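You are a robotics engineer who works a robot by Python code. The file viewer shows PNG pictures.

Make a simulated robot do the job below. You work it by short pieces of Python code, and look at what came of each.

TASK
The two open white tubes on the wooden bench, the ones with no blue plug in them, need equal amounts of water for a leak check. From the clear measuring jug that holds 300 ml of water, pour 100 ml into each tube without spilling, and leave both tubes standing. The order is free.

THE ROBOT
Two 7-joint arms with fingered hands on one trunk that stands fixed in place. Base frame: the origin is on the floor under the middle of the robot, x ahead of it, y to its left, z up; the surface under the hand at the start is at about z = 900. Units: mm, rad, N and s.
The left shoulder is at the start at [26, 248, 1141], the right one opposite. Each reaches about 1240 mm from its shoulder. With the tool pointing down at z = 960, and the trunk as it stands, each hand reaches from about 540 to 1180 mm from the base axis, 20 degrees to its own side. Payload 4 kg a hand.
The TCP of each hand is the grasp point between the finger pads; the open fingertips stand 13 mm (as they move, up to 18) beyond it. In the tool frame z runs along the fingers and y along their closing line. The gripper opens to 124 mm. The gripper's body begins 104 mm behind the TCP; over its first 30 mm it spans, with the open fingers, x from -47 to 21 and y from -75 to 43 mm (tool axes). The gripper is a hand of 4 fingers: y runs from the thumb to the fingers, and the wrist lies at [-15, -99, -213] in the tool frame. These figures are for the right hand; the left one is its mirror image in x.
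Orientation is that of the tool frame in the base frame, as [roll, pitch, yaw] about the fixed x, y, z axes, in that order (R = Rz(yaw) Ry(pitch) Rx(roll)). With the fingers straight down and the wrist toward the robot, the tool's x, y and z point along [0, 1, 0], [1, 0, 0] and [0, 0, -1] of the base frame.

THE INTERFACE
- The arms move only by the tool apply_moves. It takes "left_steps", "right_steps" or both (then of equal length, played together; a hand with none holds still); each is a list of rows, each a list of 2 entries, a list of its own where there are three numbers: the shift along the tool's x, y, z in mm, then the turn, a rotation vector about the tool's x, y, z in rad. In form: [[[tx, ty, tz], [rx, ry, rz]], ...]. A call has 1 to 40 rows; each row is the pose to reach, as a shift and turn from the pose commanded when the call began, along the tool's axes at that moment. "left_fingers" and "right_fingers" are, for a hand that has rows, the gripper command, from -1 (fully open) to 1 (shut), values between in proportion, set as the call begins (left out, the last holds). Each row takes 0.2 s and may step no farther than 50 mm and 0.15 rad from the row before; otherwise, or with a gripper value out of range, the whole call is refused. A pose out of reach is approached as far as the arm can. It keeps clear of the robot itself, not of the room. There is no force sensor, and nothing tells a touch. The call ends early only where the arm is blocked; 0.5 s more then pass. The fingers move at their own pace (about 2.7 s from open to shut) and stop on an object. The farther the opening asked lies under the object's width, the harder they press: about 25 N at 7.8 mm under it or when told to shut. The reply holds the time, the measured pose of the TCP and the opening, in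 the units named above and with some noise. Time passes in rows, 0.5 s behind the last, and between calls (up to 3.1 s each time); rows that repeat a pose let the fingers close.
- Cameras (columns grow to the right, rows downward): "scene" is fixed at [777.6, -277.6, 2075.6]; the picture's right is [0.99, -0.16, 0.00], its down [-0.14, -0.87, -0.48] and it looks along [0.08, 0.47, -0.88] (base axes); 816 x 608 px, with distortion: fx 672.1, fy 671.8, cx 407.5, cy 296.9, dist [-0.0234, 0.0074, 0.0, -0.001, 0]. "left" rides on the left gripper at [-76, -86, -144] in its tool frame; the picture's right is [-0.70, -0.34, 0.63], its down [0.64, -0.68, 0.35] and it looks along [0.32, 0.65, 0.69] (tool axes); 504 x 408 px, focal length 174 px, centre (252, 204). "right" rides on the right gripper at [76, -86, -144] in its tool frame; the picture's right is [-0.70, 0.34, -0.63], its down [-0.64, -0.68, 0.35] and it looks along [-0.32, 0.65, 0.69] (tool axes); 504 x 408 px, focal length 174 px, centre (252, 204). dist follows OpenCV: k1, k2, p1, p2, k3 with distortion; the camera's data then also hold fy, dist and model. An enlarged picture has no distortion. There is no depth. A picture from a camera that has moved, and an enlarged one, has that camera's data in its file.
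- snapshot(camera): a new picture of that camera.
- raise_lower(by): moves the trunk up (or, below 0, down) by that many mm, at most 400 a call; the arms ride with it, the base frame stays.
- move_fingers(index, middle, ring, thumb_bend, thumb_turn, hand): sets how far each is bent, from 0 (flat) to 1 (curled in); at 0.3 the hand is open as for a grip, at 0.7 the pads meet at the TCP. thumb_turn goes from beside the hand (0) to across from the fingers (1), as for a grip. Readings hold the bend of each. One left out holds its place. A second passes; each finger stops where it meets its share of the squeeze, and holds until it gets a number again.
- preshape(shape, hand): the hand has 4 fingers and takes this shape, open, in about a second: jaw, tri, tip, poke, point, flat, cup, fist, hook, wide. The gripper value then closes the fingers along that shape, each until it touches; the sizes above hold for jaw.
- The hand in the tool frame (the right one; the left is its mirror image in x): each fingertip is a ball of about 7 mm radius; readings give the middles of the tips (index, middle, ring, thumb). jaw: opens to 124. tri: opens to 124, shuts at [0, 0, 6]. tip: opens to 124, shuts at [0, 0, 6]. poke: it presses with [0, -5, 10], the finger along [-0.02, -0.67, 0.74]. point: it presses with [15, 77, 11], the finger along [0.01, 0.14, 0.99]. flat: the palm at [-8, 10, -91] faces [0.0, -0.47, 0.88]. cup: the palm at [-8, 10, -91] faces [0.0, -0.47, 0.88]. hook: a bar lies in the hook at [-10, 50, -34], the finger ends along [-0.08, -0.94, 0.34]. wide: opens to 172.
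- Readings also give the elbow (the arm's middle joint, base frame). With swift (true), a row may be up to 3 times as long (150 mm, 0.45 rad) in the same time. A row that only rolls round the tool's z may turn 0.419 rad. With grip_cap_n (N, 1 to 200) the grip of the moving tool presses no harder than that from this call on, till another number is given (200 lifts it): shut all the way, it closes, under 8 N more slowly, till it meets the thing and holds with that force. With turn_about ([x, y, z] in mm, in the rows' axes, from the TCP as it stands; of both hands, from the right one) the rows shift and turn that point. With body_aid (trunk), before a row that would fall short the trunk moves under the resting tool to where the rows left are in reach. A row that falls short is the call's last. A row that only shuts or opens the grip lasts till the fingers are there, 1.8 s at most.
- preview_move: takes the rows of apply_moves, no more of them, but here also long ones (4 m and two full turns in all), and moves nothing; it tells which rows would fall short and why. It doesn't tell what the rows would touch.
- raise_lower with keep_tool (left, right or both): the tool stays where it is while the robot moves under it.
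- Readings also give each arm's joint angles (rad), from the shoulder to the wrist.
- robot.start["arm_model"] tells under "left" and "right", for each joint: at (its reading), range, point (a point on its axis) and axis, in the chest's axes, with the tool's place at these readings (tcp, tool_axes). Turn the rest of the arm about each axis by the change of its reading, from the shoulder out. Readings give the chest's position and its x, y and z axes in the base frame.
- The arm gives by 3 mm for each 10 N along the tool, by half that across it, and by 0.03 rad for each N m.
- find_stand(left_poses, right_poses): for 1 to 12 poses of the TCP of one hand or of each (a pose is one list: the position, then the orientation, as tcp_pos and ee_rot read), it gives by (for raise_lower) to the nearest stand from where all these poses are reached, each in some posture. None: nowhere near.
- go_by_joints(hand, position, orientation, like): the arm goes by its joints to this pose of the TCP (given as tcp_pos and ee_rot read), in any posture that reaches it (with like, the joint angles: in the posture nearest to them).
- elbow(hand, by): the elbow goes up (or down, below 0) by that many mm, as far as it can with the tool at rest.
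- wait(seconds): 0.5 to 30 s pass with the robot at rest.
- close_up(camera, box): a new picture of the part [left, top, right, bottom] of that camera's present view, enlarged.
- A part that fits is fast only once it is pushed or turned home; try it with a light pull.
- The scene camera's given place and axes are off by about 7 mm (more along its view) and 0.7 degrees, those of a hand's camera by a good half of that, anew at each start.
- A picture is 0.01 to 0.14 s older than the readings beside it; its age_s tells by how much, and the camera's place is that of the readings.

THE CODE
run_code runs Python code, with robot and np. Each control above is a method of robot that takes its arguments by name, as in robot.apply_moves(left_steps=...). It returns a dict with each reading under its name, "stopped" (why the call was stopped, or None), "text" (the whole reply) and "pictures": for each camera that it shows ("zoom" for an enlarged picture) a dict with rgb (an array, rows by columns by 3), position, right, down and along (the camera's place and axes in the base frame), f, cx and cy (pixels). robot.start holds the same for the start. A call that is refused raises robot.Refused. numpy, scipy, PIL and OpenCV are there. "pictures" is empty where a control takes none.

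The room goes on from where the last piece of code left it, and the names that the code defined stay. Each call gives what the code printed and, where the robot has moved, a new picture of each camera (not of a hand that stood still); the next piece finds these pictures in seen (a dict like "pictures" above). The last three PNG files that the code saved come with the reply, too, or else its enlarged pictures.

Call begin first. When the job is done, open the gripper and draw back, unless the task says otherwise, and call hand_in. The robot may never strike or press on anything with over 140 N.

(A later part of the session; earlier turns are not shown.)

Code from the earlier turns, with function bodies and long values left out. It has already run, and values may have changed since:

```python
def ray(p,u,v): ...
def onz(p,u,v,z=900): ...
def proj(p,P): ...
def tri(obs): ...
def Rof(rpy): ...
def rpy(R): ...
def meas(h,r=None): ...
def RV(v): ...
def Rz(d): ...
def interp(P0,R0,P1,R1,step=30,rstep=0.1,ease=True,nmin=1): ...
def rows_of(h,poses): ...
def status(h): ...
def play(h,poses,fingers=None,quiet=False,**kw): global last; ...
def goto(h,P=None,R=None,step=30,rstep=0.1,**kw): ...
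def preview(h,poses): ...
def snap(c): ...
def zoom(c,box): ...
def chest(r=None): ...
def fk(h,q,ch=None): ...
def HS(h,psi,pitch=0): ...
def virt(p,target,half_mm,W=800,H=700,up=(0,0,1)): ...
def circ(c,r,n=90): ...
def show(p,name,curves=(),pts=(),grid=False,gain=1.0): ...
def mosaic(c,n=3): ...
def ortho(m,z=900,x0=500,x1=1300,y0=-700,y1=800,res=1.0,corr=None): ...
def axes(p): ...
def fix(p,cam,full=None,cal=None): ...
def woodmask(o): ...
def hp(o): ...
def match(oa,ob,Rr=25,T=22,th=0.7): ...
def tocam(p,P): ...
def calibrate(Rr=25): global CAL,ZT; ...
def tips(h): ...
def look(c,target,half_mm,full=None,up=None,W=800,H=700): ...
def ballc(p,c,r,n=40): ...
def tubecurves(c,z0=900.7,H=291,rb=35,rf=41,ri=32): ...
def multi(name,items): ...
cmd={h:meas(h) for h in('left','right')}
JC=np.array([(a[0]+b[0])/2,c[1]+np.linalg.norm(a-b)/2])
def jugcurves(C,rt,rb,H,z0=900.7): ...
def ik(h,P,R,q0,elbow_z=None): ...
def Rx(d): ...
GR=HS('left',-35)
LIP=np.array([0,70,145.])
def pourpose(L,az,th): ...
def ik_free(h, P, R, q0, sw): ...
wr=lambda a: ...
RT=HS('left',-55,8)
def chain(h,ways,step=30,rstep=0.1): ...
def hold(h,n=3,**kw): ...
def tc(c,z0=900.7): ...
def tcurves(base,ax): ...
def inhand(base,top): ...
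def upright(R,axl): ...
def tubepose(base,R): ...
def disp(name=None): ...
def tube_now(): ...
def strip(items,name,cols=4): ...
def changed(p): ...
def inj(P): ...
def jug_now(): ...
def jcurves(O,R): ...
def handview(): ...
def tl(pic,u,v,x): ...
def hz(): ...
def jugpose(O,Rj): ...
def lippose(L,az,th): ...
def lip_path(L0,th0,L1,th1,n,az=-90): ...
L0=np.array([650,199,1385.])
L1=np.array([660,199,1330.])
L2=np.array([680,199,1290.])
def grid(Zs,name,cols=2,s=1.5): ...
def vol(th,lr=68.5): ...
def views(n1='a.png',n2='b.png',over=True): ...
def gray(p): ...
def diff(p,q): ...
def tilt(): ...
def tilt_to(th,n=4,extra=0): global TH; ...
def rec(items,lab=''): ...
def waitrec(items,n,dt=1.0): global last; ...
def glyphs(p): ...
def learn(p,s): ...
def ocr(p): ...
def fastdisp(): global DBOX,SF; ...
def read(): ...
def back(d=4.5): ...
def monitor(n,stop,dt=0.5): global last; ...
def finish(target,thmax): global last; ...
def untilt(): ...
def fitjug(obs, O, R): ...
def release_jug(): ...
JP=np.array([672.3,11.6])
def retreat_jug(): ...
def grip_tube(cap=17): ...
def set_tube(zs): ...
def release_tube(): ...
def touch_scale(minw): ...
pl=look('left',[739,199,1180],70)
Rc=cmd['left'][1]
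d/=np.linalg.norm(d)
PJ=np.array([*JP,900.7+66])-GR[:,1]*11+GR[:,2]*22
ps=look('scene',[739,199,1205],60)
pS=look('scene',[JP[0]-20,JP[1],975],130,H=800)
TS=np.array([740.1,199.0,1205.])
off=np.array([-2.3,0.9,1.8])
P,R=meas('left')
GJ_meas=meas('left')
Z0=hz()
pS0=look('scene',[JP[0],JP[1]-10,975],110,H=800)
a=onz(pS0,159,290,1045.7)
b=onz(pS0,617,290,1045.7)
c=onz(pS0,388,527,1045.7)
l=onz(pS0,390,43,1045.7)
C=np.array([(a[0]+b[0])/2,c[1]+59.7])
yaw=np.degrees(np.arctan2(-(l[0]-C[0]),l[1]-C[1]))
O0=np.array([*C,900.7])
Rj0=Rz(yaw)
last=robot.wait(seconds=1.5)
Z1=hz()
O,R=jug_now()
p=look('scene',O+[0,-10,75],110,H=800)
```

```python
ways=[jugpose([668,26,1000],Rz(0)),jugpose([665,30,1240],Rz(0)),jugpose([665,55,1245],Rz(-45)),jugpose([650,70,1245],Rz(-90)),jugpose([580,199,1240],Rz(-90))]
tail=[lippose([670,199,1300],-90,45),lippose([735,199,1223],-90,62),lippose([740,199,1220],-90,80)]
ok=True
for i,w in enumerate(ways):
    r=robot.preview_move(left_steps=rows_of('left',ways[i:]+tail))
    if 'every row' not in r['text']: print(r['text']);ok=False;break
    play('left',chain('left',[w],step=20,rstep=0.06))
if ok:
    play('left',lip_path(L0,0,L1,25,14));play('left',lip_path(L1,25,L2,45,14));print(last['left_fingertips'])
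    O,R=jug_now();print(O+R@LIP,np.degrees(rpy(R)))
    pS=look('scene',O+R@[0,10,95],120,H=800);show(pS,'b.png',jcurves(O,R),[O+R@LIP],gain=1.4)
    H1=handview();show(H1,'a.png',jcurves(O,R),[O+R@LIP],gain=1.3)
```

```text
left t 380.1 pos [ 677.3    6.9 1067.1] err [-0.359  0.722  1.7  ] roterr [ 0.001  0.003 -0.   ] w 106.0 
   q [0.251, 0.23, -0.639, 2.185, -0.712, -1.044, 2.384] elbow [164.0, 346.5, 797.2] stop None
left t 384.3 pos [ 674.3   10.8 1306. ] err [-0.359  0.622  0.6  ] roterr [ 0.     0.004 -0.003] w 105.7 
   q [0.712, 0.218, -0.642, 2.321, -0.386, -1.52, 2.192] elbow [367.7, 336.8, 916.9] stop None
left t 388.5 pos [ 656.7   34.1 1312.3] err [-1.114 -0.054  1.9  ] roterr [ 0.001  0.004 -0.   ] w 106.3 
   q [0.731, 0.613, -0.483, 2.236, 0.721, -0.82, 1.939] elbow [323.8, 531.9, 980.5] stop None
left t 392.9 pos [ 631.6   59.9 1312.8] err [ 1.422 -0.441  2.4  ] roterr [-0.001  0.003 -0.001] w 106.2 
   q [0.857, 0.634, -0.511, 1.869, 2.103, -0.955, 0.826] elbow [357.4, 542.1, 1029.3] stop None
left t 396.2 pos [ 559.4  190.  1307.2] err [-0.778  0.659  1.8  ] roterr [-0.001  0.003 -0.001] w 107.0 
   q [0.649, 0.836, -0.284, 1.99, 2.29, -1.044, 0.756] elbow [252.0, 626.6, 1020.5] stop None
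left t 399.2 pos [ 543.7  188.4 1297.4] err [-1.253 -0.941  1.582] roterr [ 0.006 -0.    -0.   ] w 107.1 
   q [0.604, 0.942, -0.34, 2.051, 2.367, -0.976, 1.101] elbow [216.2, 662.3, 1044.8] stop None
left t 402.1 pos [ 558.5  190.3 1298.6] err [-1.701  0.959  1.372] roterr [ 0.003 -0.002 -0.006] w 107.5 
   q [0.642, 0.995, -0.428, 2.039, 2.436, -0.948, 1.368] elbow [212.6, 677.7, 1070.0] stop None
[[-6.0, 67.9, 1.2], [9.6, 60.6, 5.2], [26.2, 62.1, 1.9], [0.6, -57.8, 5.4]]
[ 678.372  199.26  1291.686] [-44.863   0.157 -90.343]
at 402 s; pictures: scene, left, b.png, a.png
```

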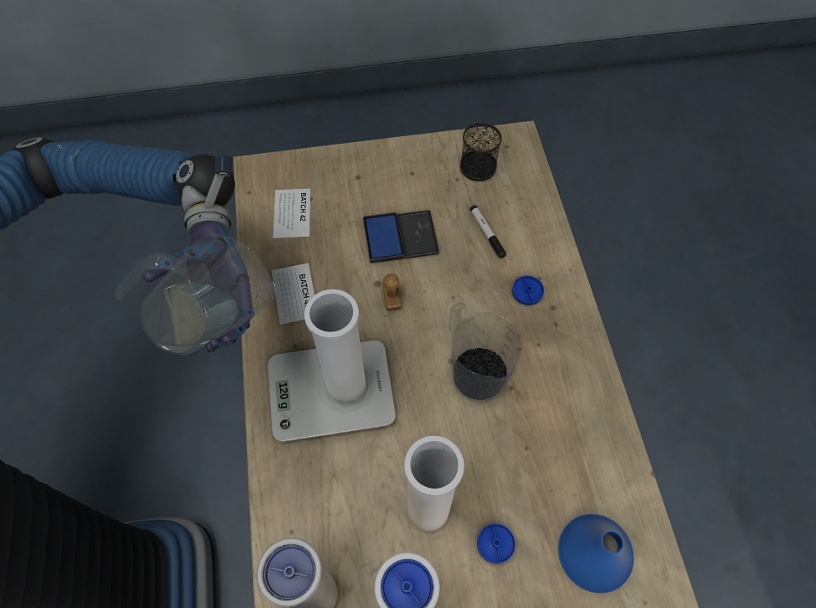

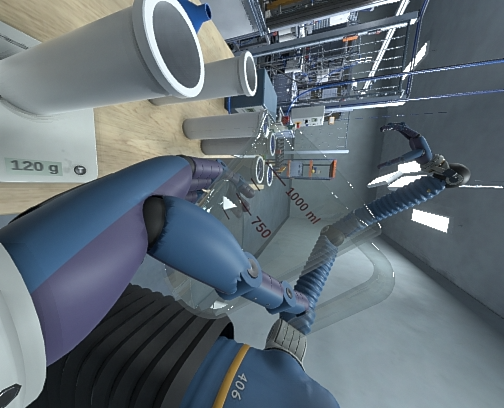

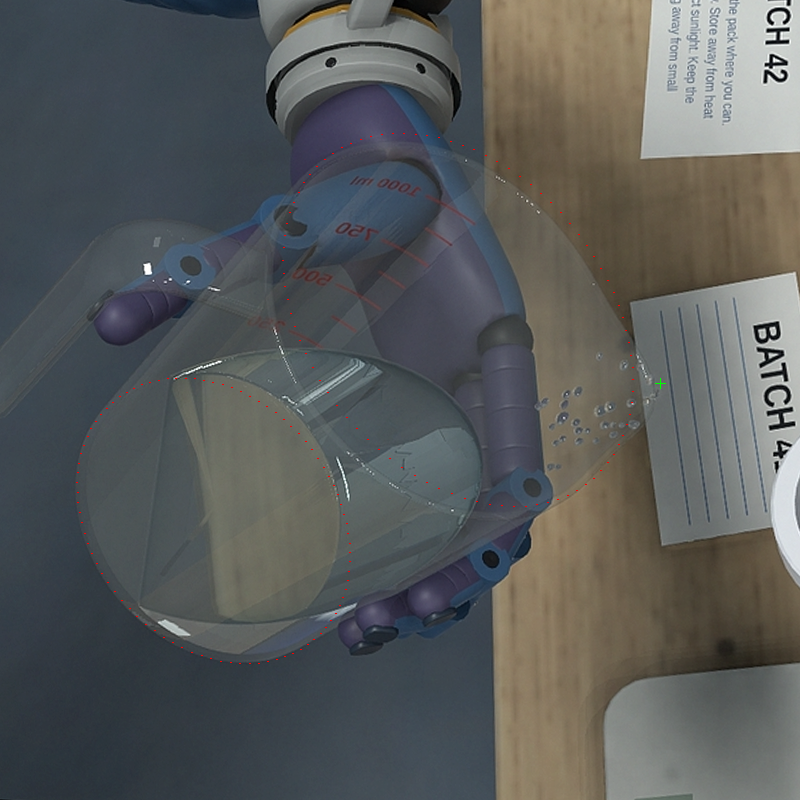

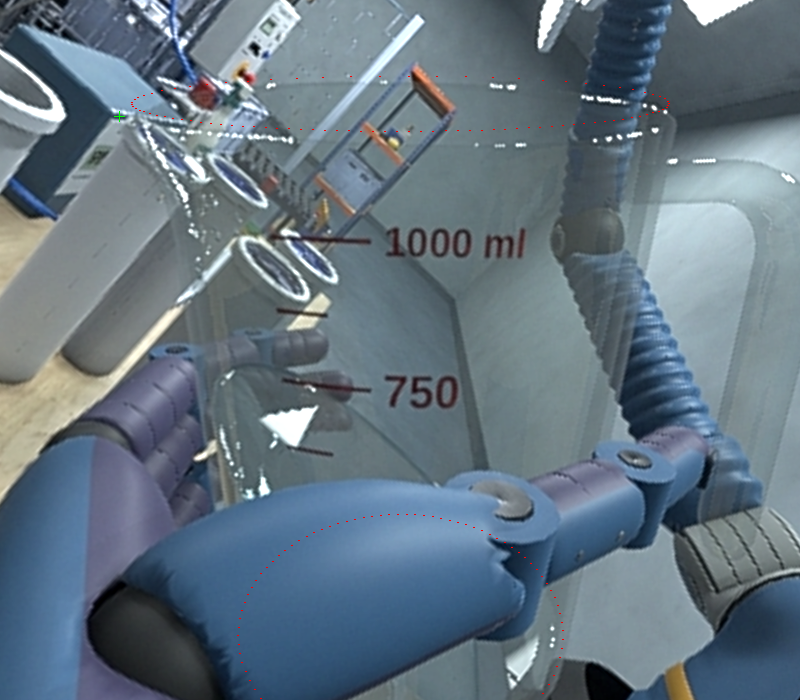

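```python
obs=[(pS,'lip',659,397),(pS,'rim',530,203),(pS,'rim',440,508),(pS,'rim',300,412),(pS,'rim',272,280),(pS,'rim',385,144),(pS,'base',78,490),(pS,'base',235,661),
     (H1,'rim',675,120),(H1,'rim',500,87),(H1,'rim',510,145),(H1,'rim',620,137),(H1,'lip',126,115)]
O2,R2=fitjug(obs,O,R);print(O2+R2@LIP,np.degrees(rpy(R2)))
P,R=meas('left');JO=R.T@(O2-P);JR=R.T@R2
LP=np.array([TS[0]+1,TS[1]+0.5,1221.])
goto('left',*lippose(L2,-90,45),step=5,rstep=0.02,quiet=True)
play('left',lip_path(L2,45,LP+[-18,0,28],53,14),quiet=True)
play('left',lip_path(LP+[-18,0,28],53,LP+[-4,0,5],61,10),quiet=True)
play('left',lip_path(LP+[-4,0,5],61,LP,63,6));TH=63
pl,ps=views();print(read())
```

```text
res [-1.3 -1.6  1.4  1.3 -3.1  1.  -0.1 -0.8  0.5  1.6 -0.3 -0.2 -0.3  2.6  0.9] x [-1.468 -1.243 -1.54 ] [ 1.812 -1.617 -1.08 ]
[ 676.643  195.778 1293.06 ] [-43.273   1.994 -91.393]
left t 410.2 pos [ 630.4  191.  1266.8] err [-1.616 -0.348  0.493] roterr [ 0.001 -0.001 -0.   ] w 119.0 
   q [0.703, 0.962, -0.546, 1.913, 2.47, -0.946, 1.595] elbow [234.7, 663.3, 1065.9] stop None
lip [ 739.535  199.171 1221.621] tilt 62.93845499210037
120
at 411 s; pictures: scene, left, a.png, b.png
```

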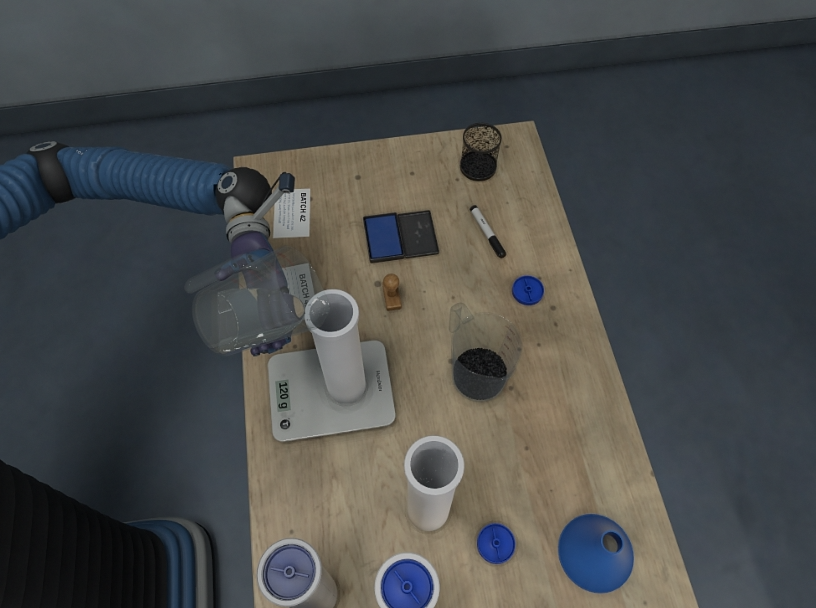

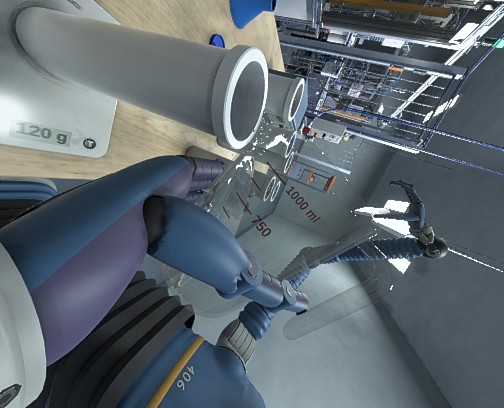

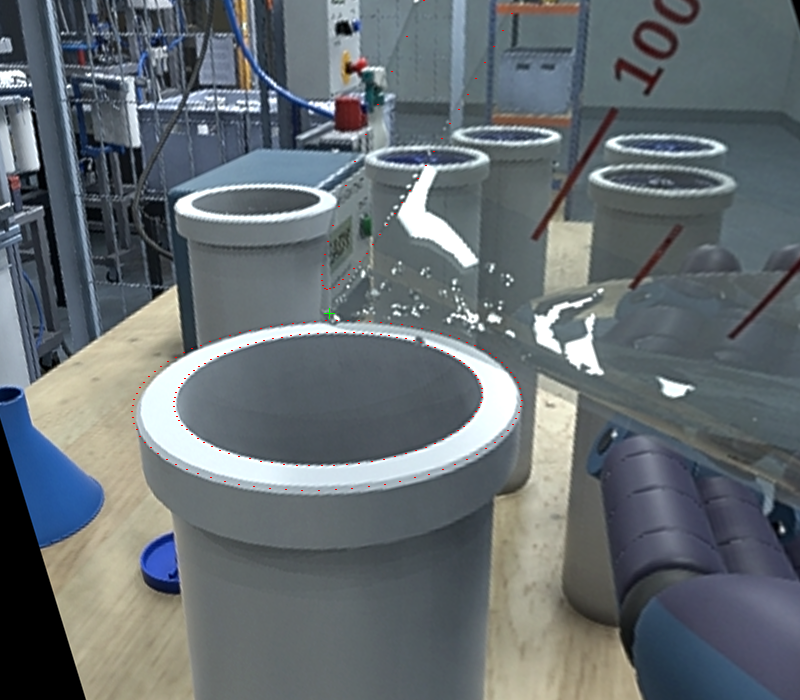

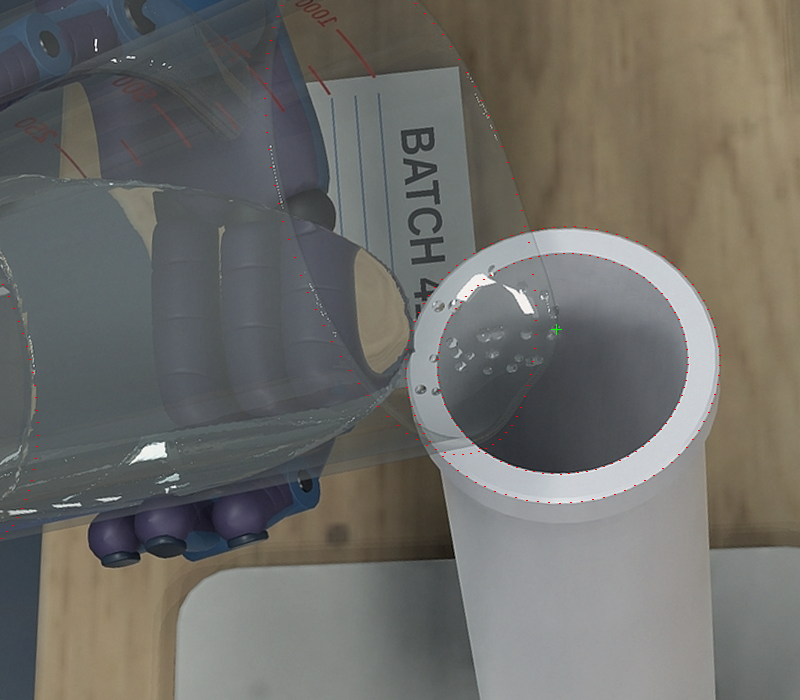

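```python
HIST=[]
while TH<70:
    tilt_to(TH+0.5,3,3);v=read()
    if v is None or v>=123: break
tilt_to(TH+0.5,3);read()
pl,ps=views(over=False);read()
print([h[:3] for h in HIST])
p=look('scene',[700,200,918.6],150);show(p,'c.png',gain=1.4)
```

```text
lip [ 739.641  199.148 1221.074] tilt 66.1466196541295
[(412.0, 63.5, 120), (413.4, 64.0, 120), (415.1, 64.5, 120), (416.6, 65.0, 121), (418.1, 65.5, 125), (419.2, 66.0, 129), (419.2, 66.0, 134)]
at 422 s; pictures: scene, left, a.png, b.png, c.png
```

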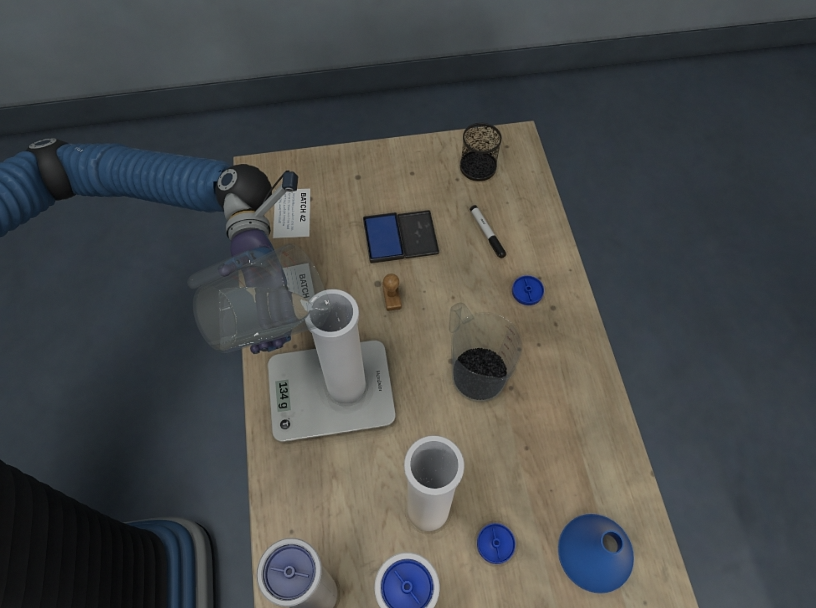

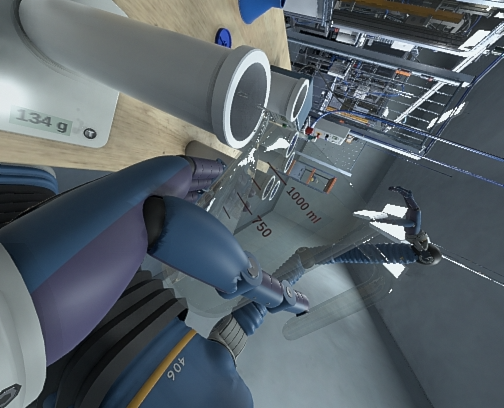

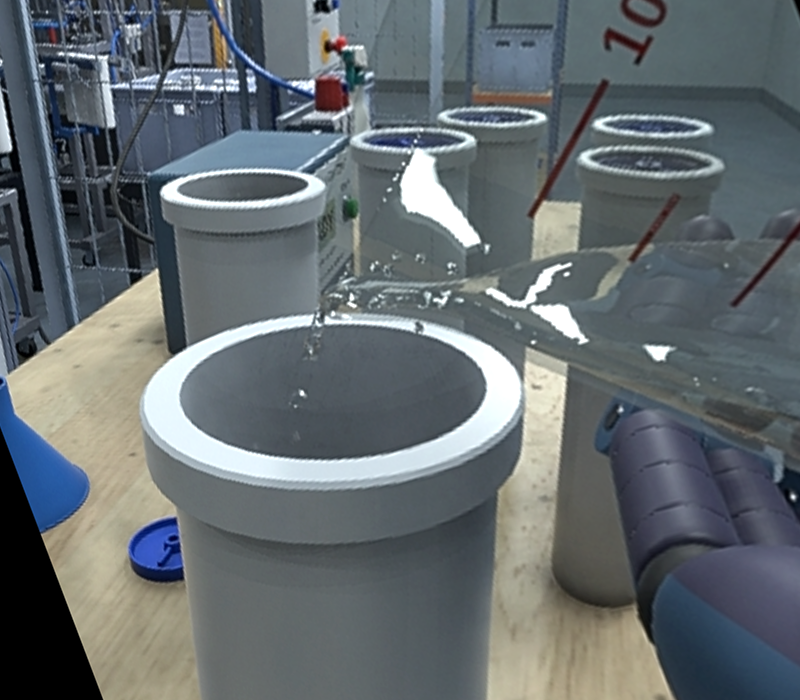

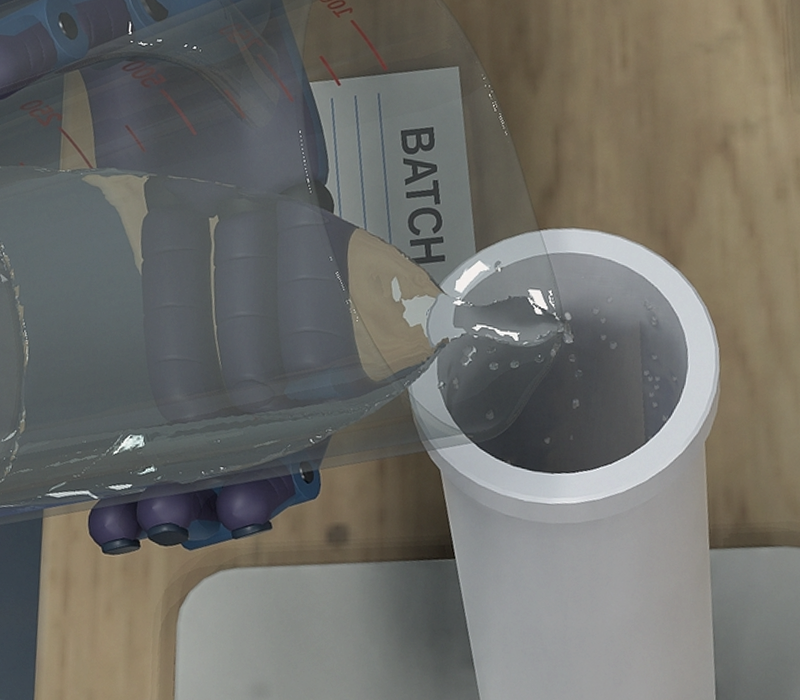

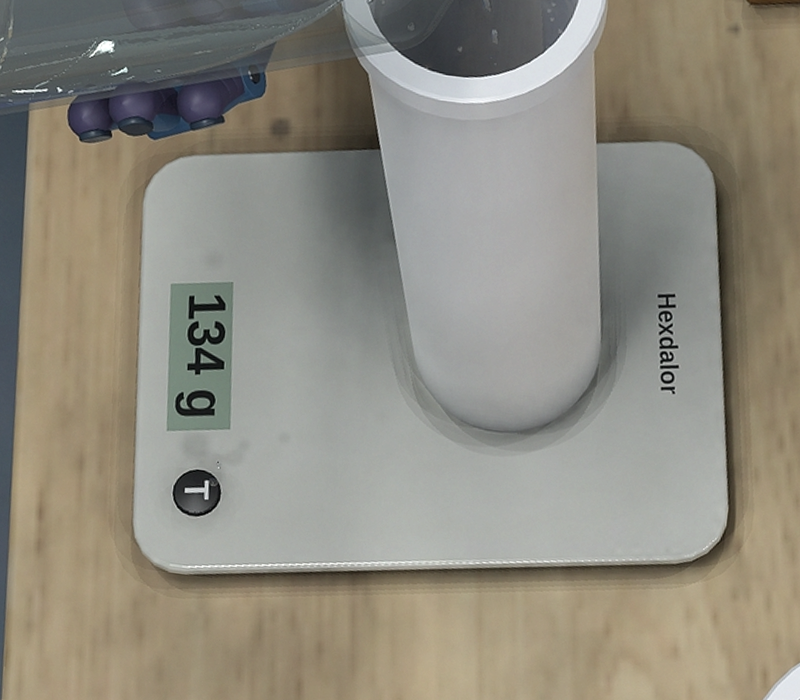

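```python
HIST=[];finish.t=0
finish(220.3,72.8)
print([h[:3] for h in HIST])
strip([(f'{h[0]} {h[1]} {h[2]}',h[4]) for h in HIST[-8:]],'c.png')
p=look('scene',[700,220,918.6],170);show(p,'a.png',gain=1.4)
```

```text
[(419.2, 66.0, 141), (425.8, 66.5, 142), (426.5, 66.5, 144), (427.2, 66.5, 144), (427.9, 66.5, 145), (428.7, 67.0, 145), (429.4, 67.0, 146), (430.1, 67.0, 149), (430.8, 67.0, 151), (431.6, 67.5, 152), (432.3, 67.5, 153), (433.0, 67.5, 154), (433.6, 67.5, 155), (434.9, 68.0, 157), (435.6, 68.0, 159), (436.3, 68.0, 161), (437.0, 68.0, 162), (438.0, 68.5, 163), (438.7, 68.5, 166), (439.4, 68.5, 167), (440.1, 68.5, 168), (440.9, 69.0, 168), (441.6, 69.0, 169), (442.3, 69.0, 172), (443.0, 69.0, 174), (444.0, 69.5, 176), (444.7, 69.5, 178), (445.4, 69.5, 180), (446.1, 69.5, 181), (446.8, 70.0, 183), (447.5, 70.0, 184), (448.2, 70.0, 185), (448.9, 70.0, 186), (449.7, 70.5, 187), (450.4, 70.5, 188), (451.1, 70.5, 190), (451.8, 70.5, 191), (452.8, 71.0, 193), (453.5, 71.0, 194), (454.2, 71.0, 197), (454.9, 71.0, 198), (455.9, 71.5, 200), (456.7, 71.5, 201), (457.4, 71.5, 202), (458.1, 71.5, 204), (458.7, 71.5, 205), (459.4, 71.5, 207), (460.1, 71.5, 207), (460.8, 71.5, 208), (461.4, 71.75, 209), (462.1, 71.75, 209), (462.8, 71.75, 210), (463.4, 71.75, 210), (464.5, 72.0, 211), (465.2, 72.0, 212), (465.9, 72.0, 213), (466.5, 72.0, 214), (467.2, 72.0, 215), (467.9, 72.0, 215), (468.6, 72.0, 216), (469.3, 72.0, 218), (469.9, 72.0, 218), (470.6, 72.0, 218), (471.3, 72.0, 219), (471.9, 72.12, 219), (472.4, 72.12, 219), (473.1, 72.12, 219), (473.6, 72.12, 219), (474.1, 72.12, 219), (474.6, 72.24, 219), (475.1, 72.24, 219), (475.8, 72.24, 219), (476.3, 72.24, 219), (476.8, 72.24, 219), (477.3, 72.36, 219), (477.8, 72.36, 219), (478.6, 72.36, 219), (479.1, 72.36, 219), (479.6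, 72.36, 219), (480.7, 72.48, 219), (481.4, 72.48, 219), (482.1, 72.48, 220), (485.4, 67.48, 221)]
at 485 s; pictures: scene, left, c.png, a.png
```

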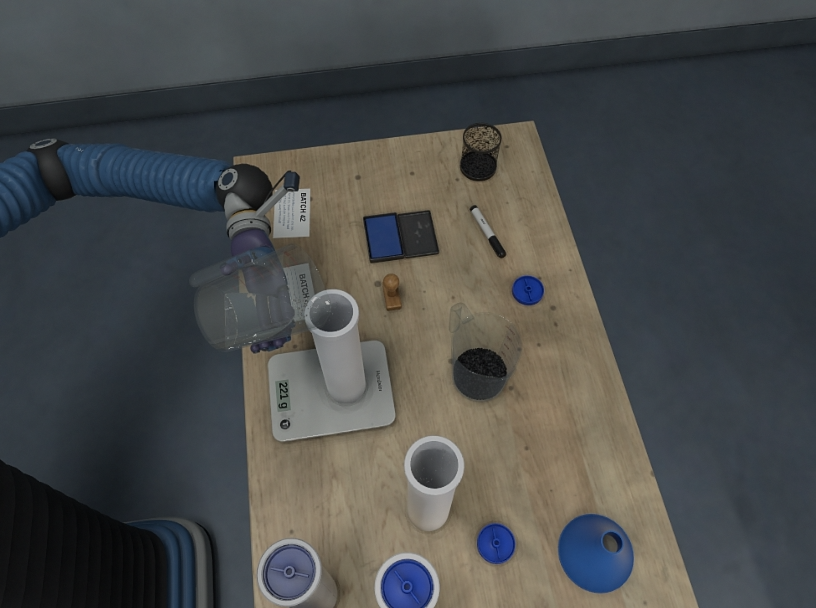

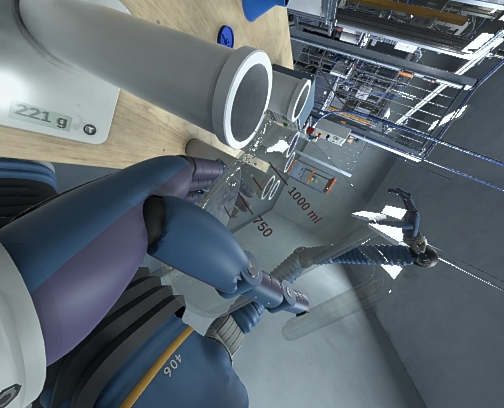

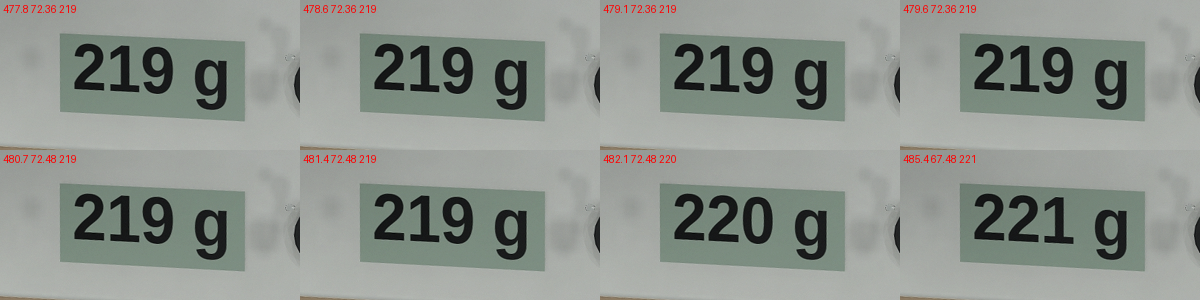

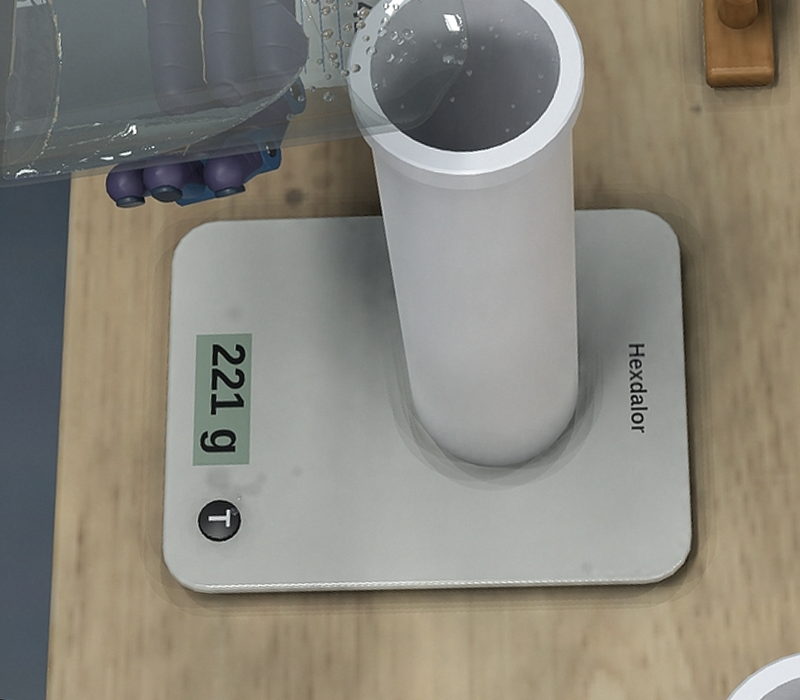

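```python
untilt();print(read())
JP=np.array([671.5,6.])
back_ways=[jugpose([650,70,1245],Rz(-90)),jugpose([665,55,1245],Rz(-45)),jugpose([665,30,1240],Rz(-2)),jugpose([668,22,1000],Rz(-2)),jugpose([JP[0],JP[1]+6,928],Rz(-2))]
for i,w in enumerate(back_ways):
    r=robot.preview_move(left_steps=rows_of('left',back_ways[i:]))
    if 'every row' not in r['text']: print(r['text']);break
    play('left',chain('left',[w],step=20,rstep=0.06))
O,R=jug_now();print(O,rpy(R))
pS=look('scene',O+[0,-10,75],110,H=800);show(pS,'b.png',jcurves(O,R),[O+R@LIP],gain=1.3)
H1=handview();show(H1,'a.png',jcurves(O,R),[O+R@LIP],gain=1.3)
```

```text
left t 496.0 pos [ 560.2  191.9 1309.8] err [0.092 1.052 1.426] roterr [-0.001  0.007 -0.001] w 108.9 
   q [0.642, 0.824, -0.278, 1.983, 2.314, -1.04, 0.766] elbow [252.8, 621.6, 1017.1] stop None
222
left t 499.3 pos [ 629.1   62.3 1314. ] err [-1.008  0.452  0.626] roterr [0.004 0.005 0.   ] w 108.4 
   q [0.841, 0.625, -0.499, 1.866, 2.131, -0.949, 0.827] elbow [352.1, 538.6, 1018.0] stop None
left t 503.5 pos [ 655.5   35.6 1315.2] err [-1.198  0.429  1.826] roterr [ 0.005  0.004 -0.002] w 109.2 
   q [0.759, 0.67, -0.539, 2.234, 0.688, -0.735, 2.04] elbow [320.5, 554.3, 1000.9] stop None
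left t 507.5 pos [ 671.1    9.7 1309.6] err [-1.352 -0.136  1.226] roterr [ 0.003  0.003 -0.   ] w 109.0 
   q [0.709, 0.257, -0.651, 2.328, -0.361, -1.459, 2.251] elbow [362.9, 358.8, 915.8] stop None
left t 511.6 pos [ 674.9    3.2 1069.8] err [-0.552  1.364  1.426] roterr [ 0.003  0.003 -0.   ] w 108.6 
   q [0.353, 0.368, -0.77, 2.183, -0.716, -1.096, 2.581] elbow [206.7, 409.8, 827.8] stop None
left t 513.3 pos [677.1  -6.9 997.9] err [-1.852  1.264  1.526] roterr [ 0.003  0.003 -0.   ] w 108.6 
   q [0.281, 0.356, -0.789, 2.08, -0.846, -1.002, 2.704] elbow [170.6, 404.9, 815.2] stop None
[669.419  13.504 929.622] [ 0.003  0.004 -0.035]
at 513 s; pictures: scene, left, b.png, a.png
```

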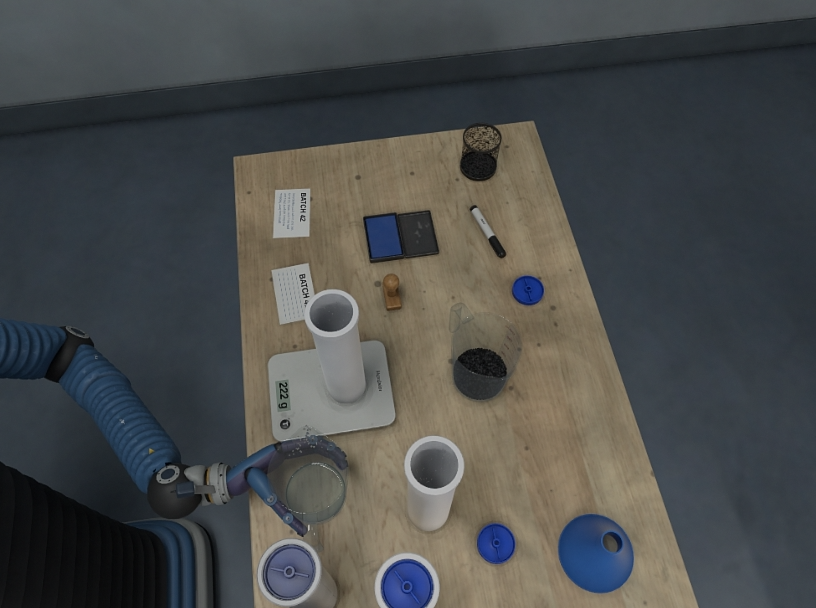

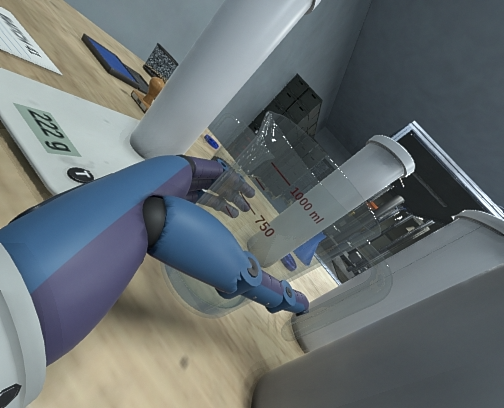

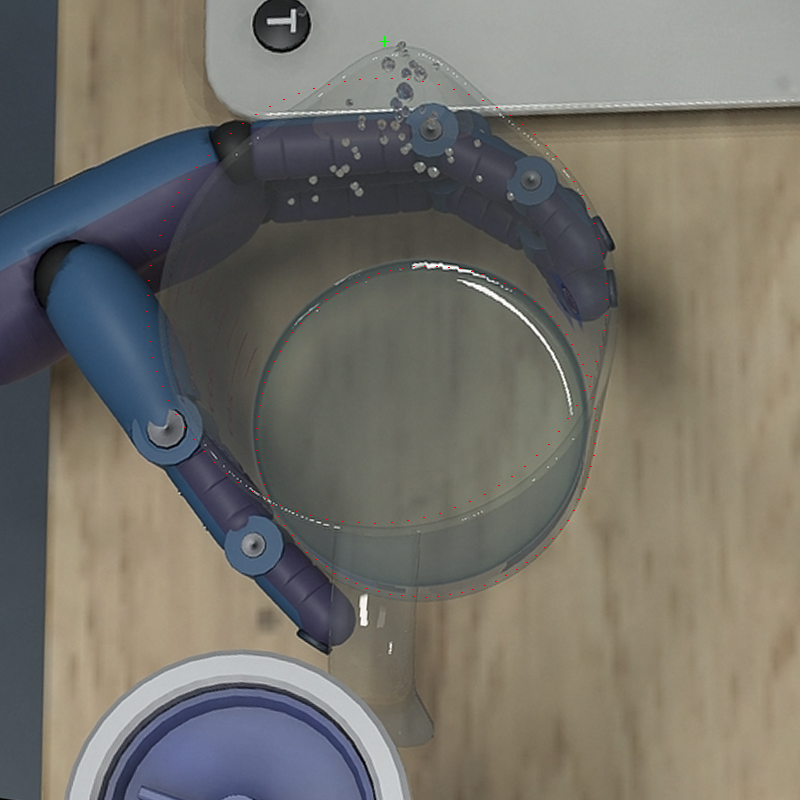

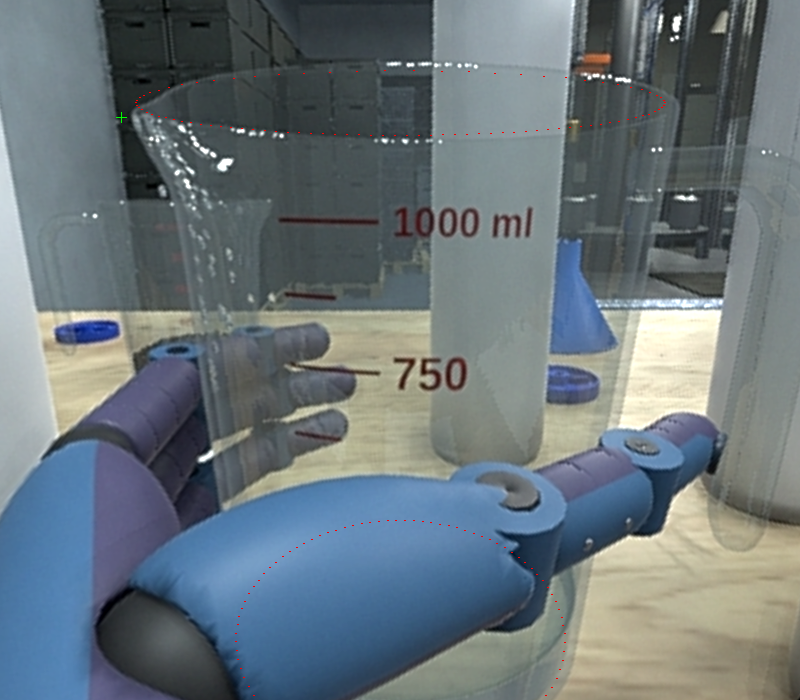

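```python
obs=[(pS,'rim',160,300),(pS,'rim',617,300),(pS,'rim',385,531),(pS,'rim',240,480),(pS,'rim',530,480),(pS,'rim',570,178),(pS,'lip',401,46),(pS,'base',420,601),
     (H1,'lip',134,117),(H1,'rim',680,108),(H1,'rim',430,63),(H1,'rim',410,141),(H1,'rim',605,77)]
O2,R2=fitjug(obs,O,R);print(O2,np.degrees(rpy(R2)))
P,R=meas('left');JO=R.T@(O2-P);JR=R.T@R2
play('left',chain('left',[jugpose([JP[0]+1.5,JP[1],916],Rz(0))],step=6,rstep=0.025))
play('left',chain('left',[jugpose([JP[0]+1.5,JP[1],902],Rz(0))],step=3))
O,R=jug_now();print(O,np.degrees(rpy(R)))
goto('left',cmd['left'][0]-[0,0,max(0,O[2]-900.2)],step=1.5)
O,R=jug_now();print(O,np.degrees(rpy(R)))
pS=look('scene',O+[0,-10,75],110,H=800);show(pS,'b.png',jcurves(O,R),[O+R@LIP],gain=1.3)
```

```text
res [ 1.1 -0.2  0.6  1.2  0.3  0.9 -0.5  1.  -0.3  1.   0.   2.5  0.1  0.   0. ] x [ 0.402 -1.89  -0.045] [ 0.469  1.526 -1.014]
[668.073  12.174 929.611] [ 0.594  1.749 -3.027]
left t 514.5 pos [679.7 -10.9 983.7] err [-1.232  0.959 -1.052] roterr [-0.     0.003  0.001] w 108.6 
   q [0.262, 0.319, -0.792, 2.04, -0.949, -1.014, 2.758] elbow [162.4, 384.3, 807.0] stop None
left t 516.4 pos [679.6 -12.1 971.6] err [-1.332 -0.241  0.848] roterr [ 0.001  0.004 -0.002] w 108.6 
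   q [0.216, 0.286, -0.75, 2.021, -0.981, -0.956, 2.749] elbow [142.8, 371.7, 795.1] stop None
[671.404   5.834 902.898] [ 0.049  0.247 -0.104]
left t 517.2 pos [680.5 -11.7 969.7] err [-0.432  0.159  1.646] roterr [ 0.001  0.004 -0.002] w 108.6 
   q [0.213, 0.284, -0.75, 2.018, -0.986, -0.953, 2.754] elbow [143.6, 369.4, 794.5] stop None
[672.304   6.234 900.998] [ 0.049  0.247 -0.104]
at 517 s; pictures: scene, left, b.png
```

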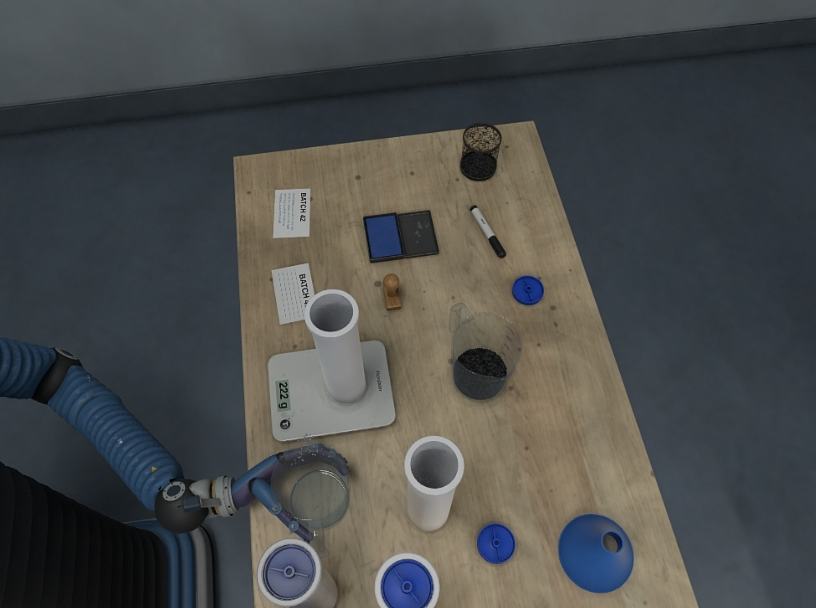

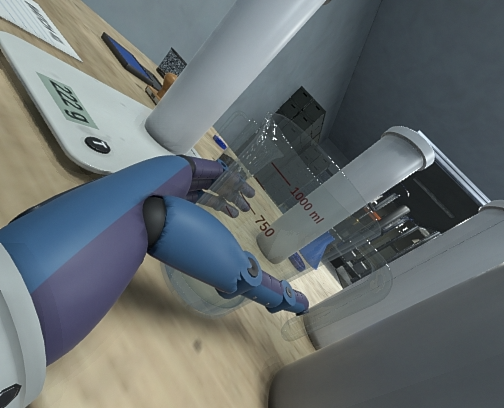

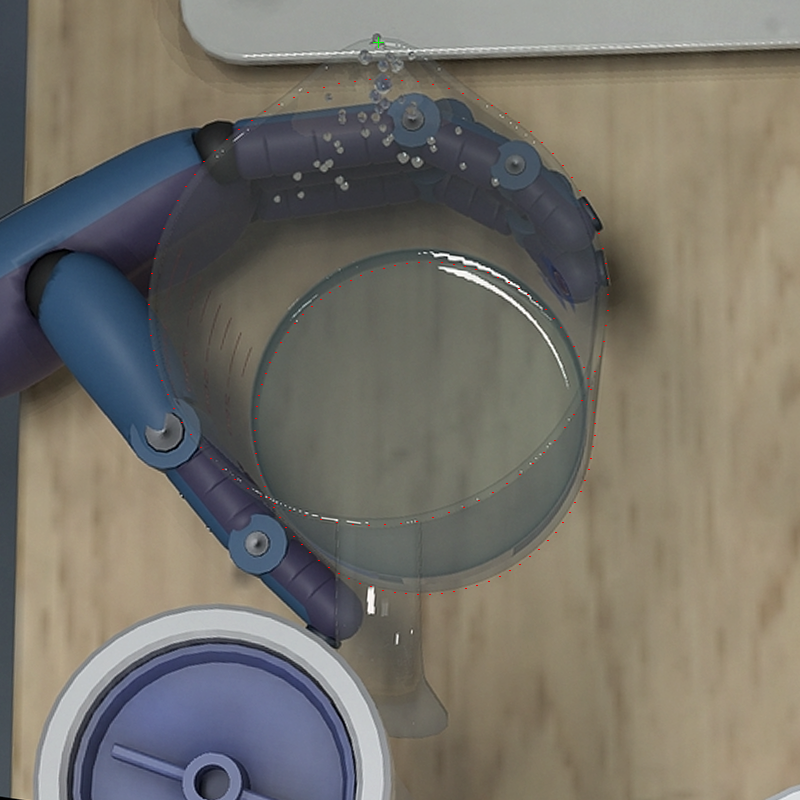

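```python
goto('left',cmd['left'][0]-[0,0,2],step=1);hold('left',2,quiet=True)
O,R=jug_now();print(O)
pS=look('scene',O+[0,-10,75],110,H=800);show(pS,'b.png',gain=1.3)
```

```text
left t 518.1 pos [680.9 -11.1 966.9] err [-0.032  0.759  0.846] roterr [ 0.002  0.003 -0.003] w 108.6 
   q [0.211, 0.284, -0.75, 2.014, -0.991, -0.949, 2.759] elbow [141.9, 371.0, 795.0] stop None
[672.717   7.017 898.245]
at 519 s; pictures: scene, b.png
```

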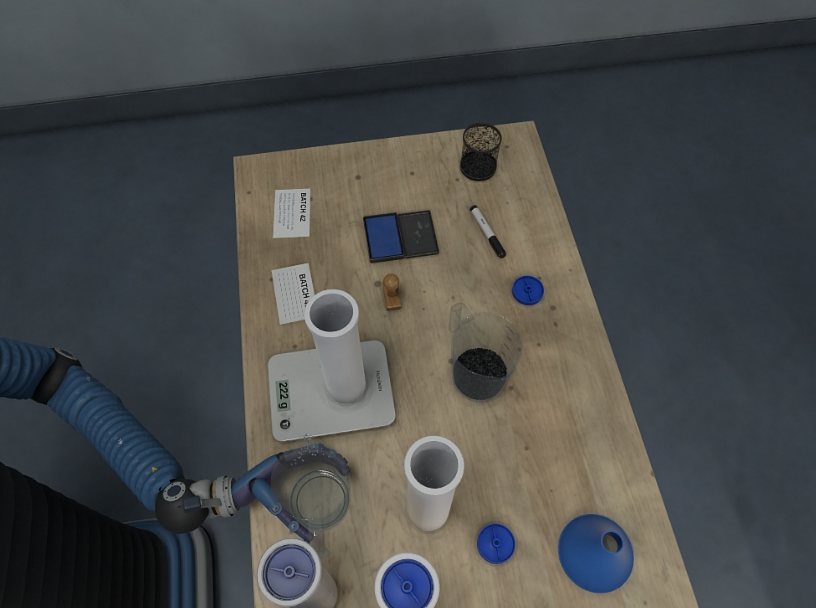

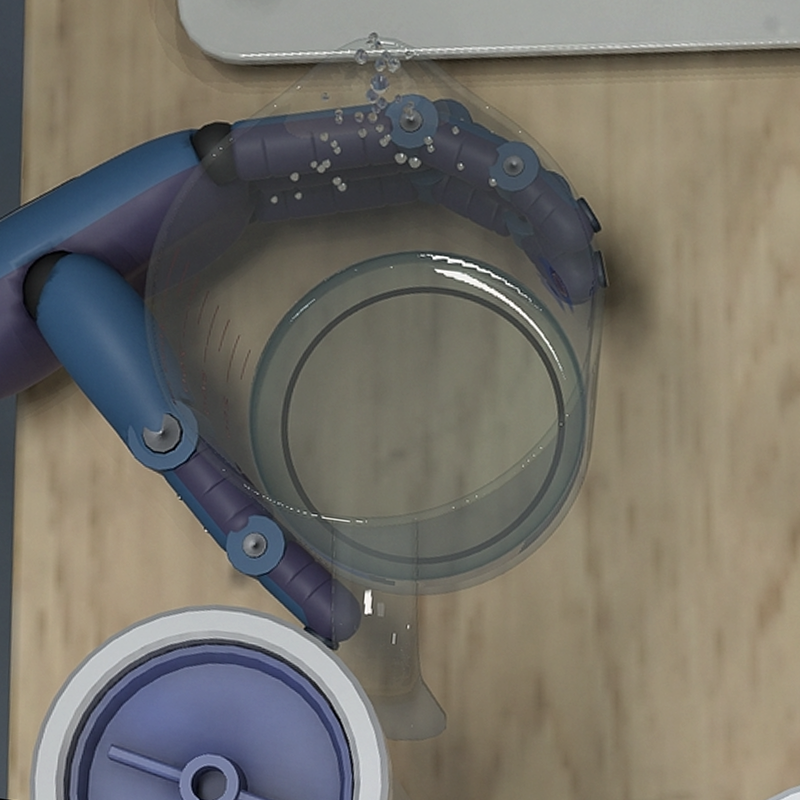

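```python
release_jug()
P=cmd['left'][0]
play('left',chain('left',[(P-GR[:,2]*20+GR[:,1]*4+[0,0,9],GR)],step=6,rstep=0.03))
retreat_jug()
last=robot.preshape(shape='jaw',hand='left')
PT=np.array([TS[0],TS[1],918.6+221])
play('left',chain('left',[(PT-RT[:,2]*115,RT)]),fingers=-0.7,grip_cap_n=30)
off=meas('left')[0]-cmd['left'][0]
goto('left',PT+RT[:,2]*2-RT[:,1]*3.5-off*0.8,step=15)
P,R=meas('left');print('tube in tool',R.T@(np.array([TS[0],TS[1],P[2]])-P),last['left_fingertips'],read())
p=look('scene',[TS[0],TS[1],1140],100);show(p,'a.png',tc(TS[:2],918.6),tips('left'))
pS=look('scene',[JC[0],JC[1],975],130,H=800);show(pS,'b.png',jugcurves(JC,59.7,50,145),gain=1.3)
```

```text
left t 519.6 pos [681.9 -11.4 966.1] err [0.968 0.459 0.046] roterr [ 0.002  0.003 -0.003] w 118.8 
   q [0.213, 0.284, -0.749, 2.012, -0.988, -0.949, 2.756] elbow [140.4, 369.7, 794.2] stop None
left t 522.4 pos [680.6 -11.9 966.3] err [-0.332 -0.041  0.246] roterr [ 0.002  0.003 -0.003] w 154.6 
   q [0.209, 0.284, -0.75, 2.012, -0.991, -0.949, 2.759] elbow [141.7, 370.3, 795.2] stop None
[[-8.4, 84.7, -5.8], [8.8, 85.7, -5.5], [25.4, 84.3, -10.4], [0.6, -85.0, -8.2]]
left t 523.9 pos [666.2   3.  975.6] err [-0.644  0.111  0.546] roterr [ 0.001 -0.003 -0.   ] w 154.6 
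   q [0.206, 0.325, -0.74, 2.089, -0.873, -0.99, 2.642] elbow [137.7, 389.5, 799.1] stop None
left t 529.6 pos [ 569.8  224.  1060.1] err [-0.2 -1.   0.1] roterr [-0.004  0.004  0.001] w 154.6 
   q [-0.131, 0.766, -0.239, 2.438, -0.356, -0.702, 2.562] elbow [-5.0, 601.0, 902.9] stop None
left t 533.0 pos [ 675.2  290.8 1155.3] err [ 0.419 -1.486 -0.305] roterr [ 0.     0.003 -0.001] w 106.2 
   q [0.309, 1.154, -0.372, 2.255, 0.244, -0.576, 2.45] elbow [111.9, 716.2, 1084.9] stop None
left t 536.4 pos [ 736.6  197.3 1138.7] err [-1.433  0.741 -0.866] roterr [-0.001  0.003 -0.   ] w 106.2 
   q [0.527, 0.892, -0.565, 2.161, 0.192, -0.723, 2.328] elbow [208.3, 640.5, 1001.3] stop None
tube in tool [-0.098  3.842  0.607] [[-7.5, 60.1, 4.9], [8.4, 60.7, 4.6], [24.9, 60.2, -0.5], [0.6, -60.7, 4.0]] 222
at 536 s; pictures: scene, left, a.png, b.png
```

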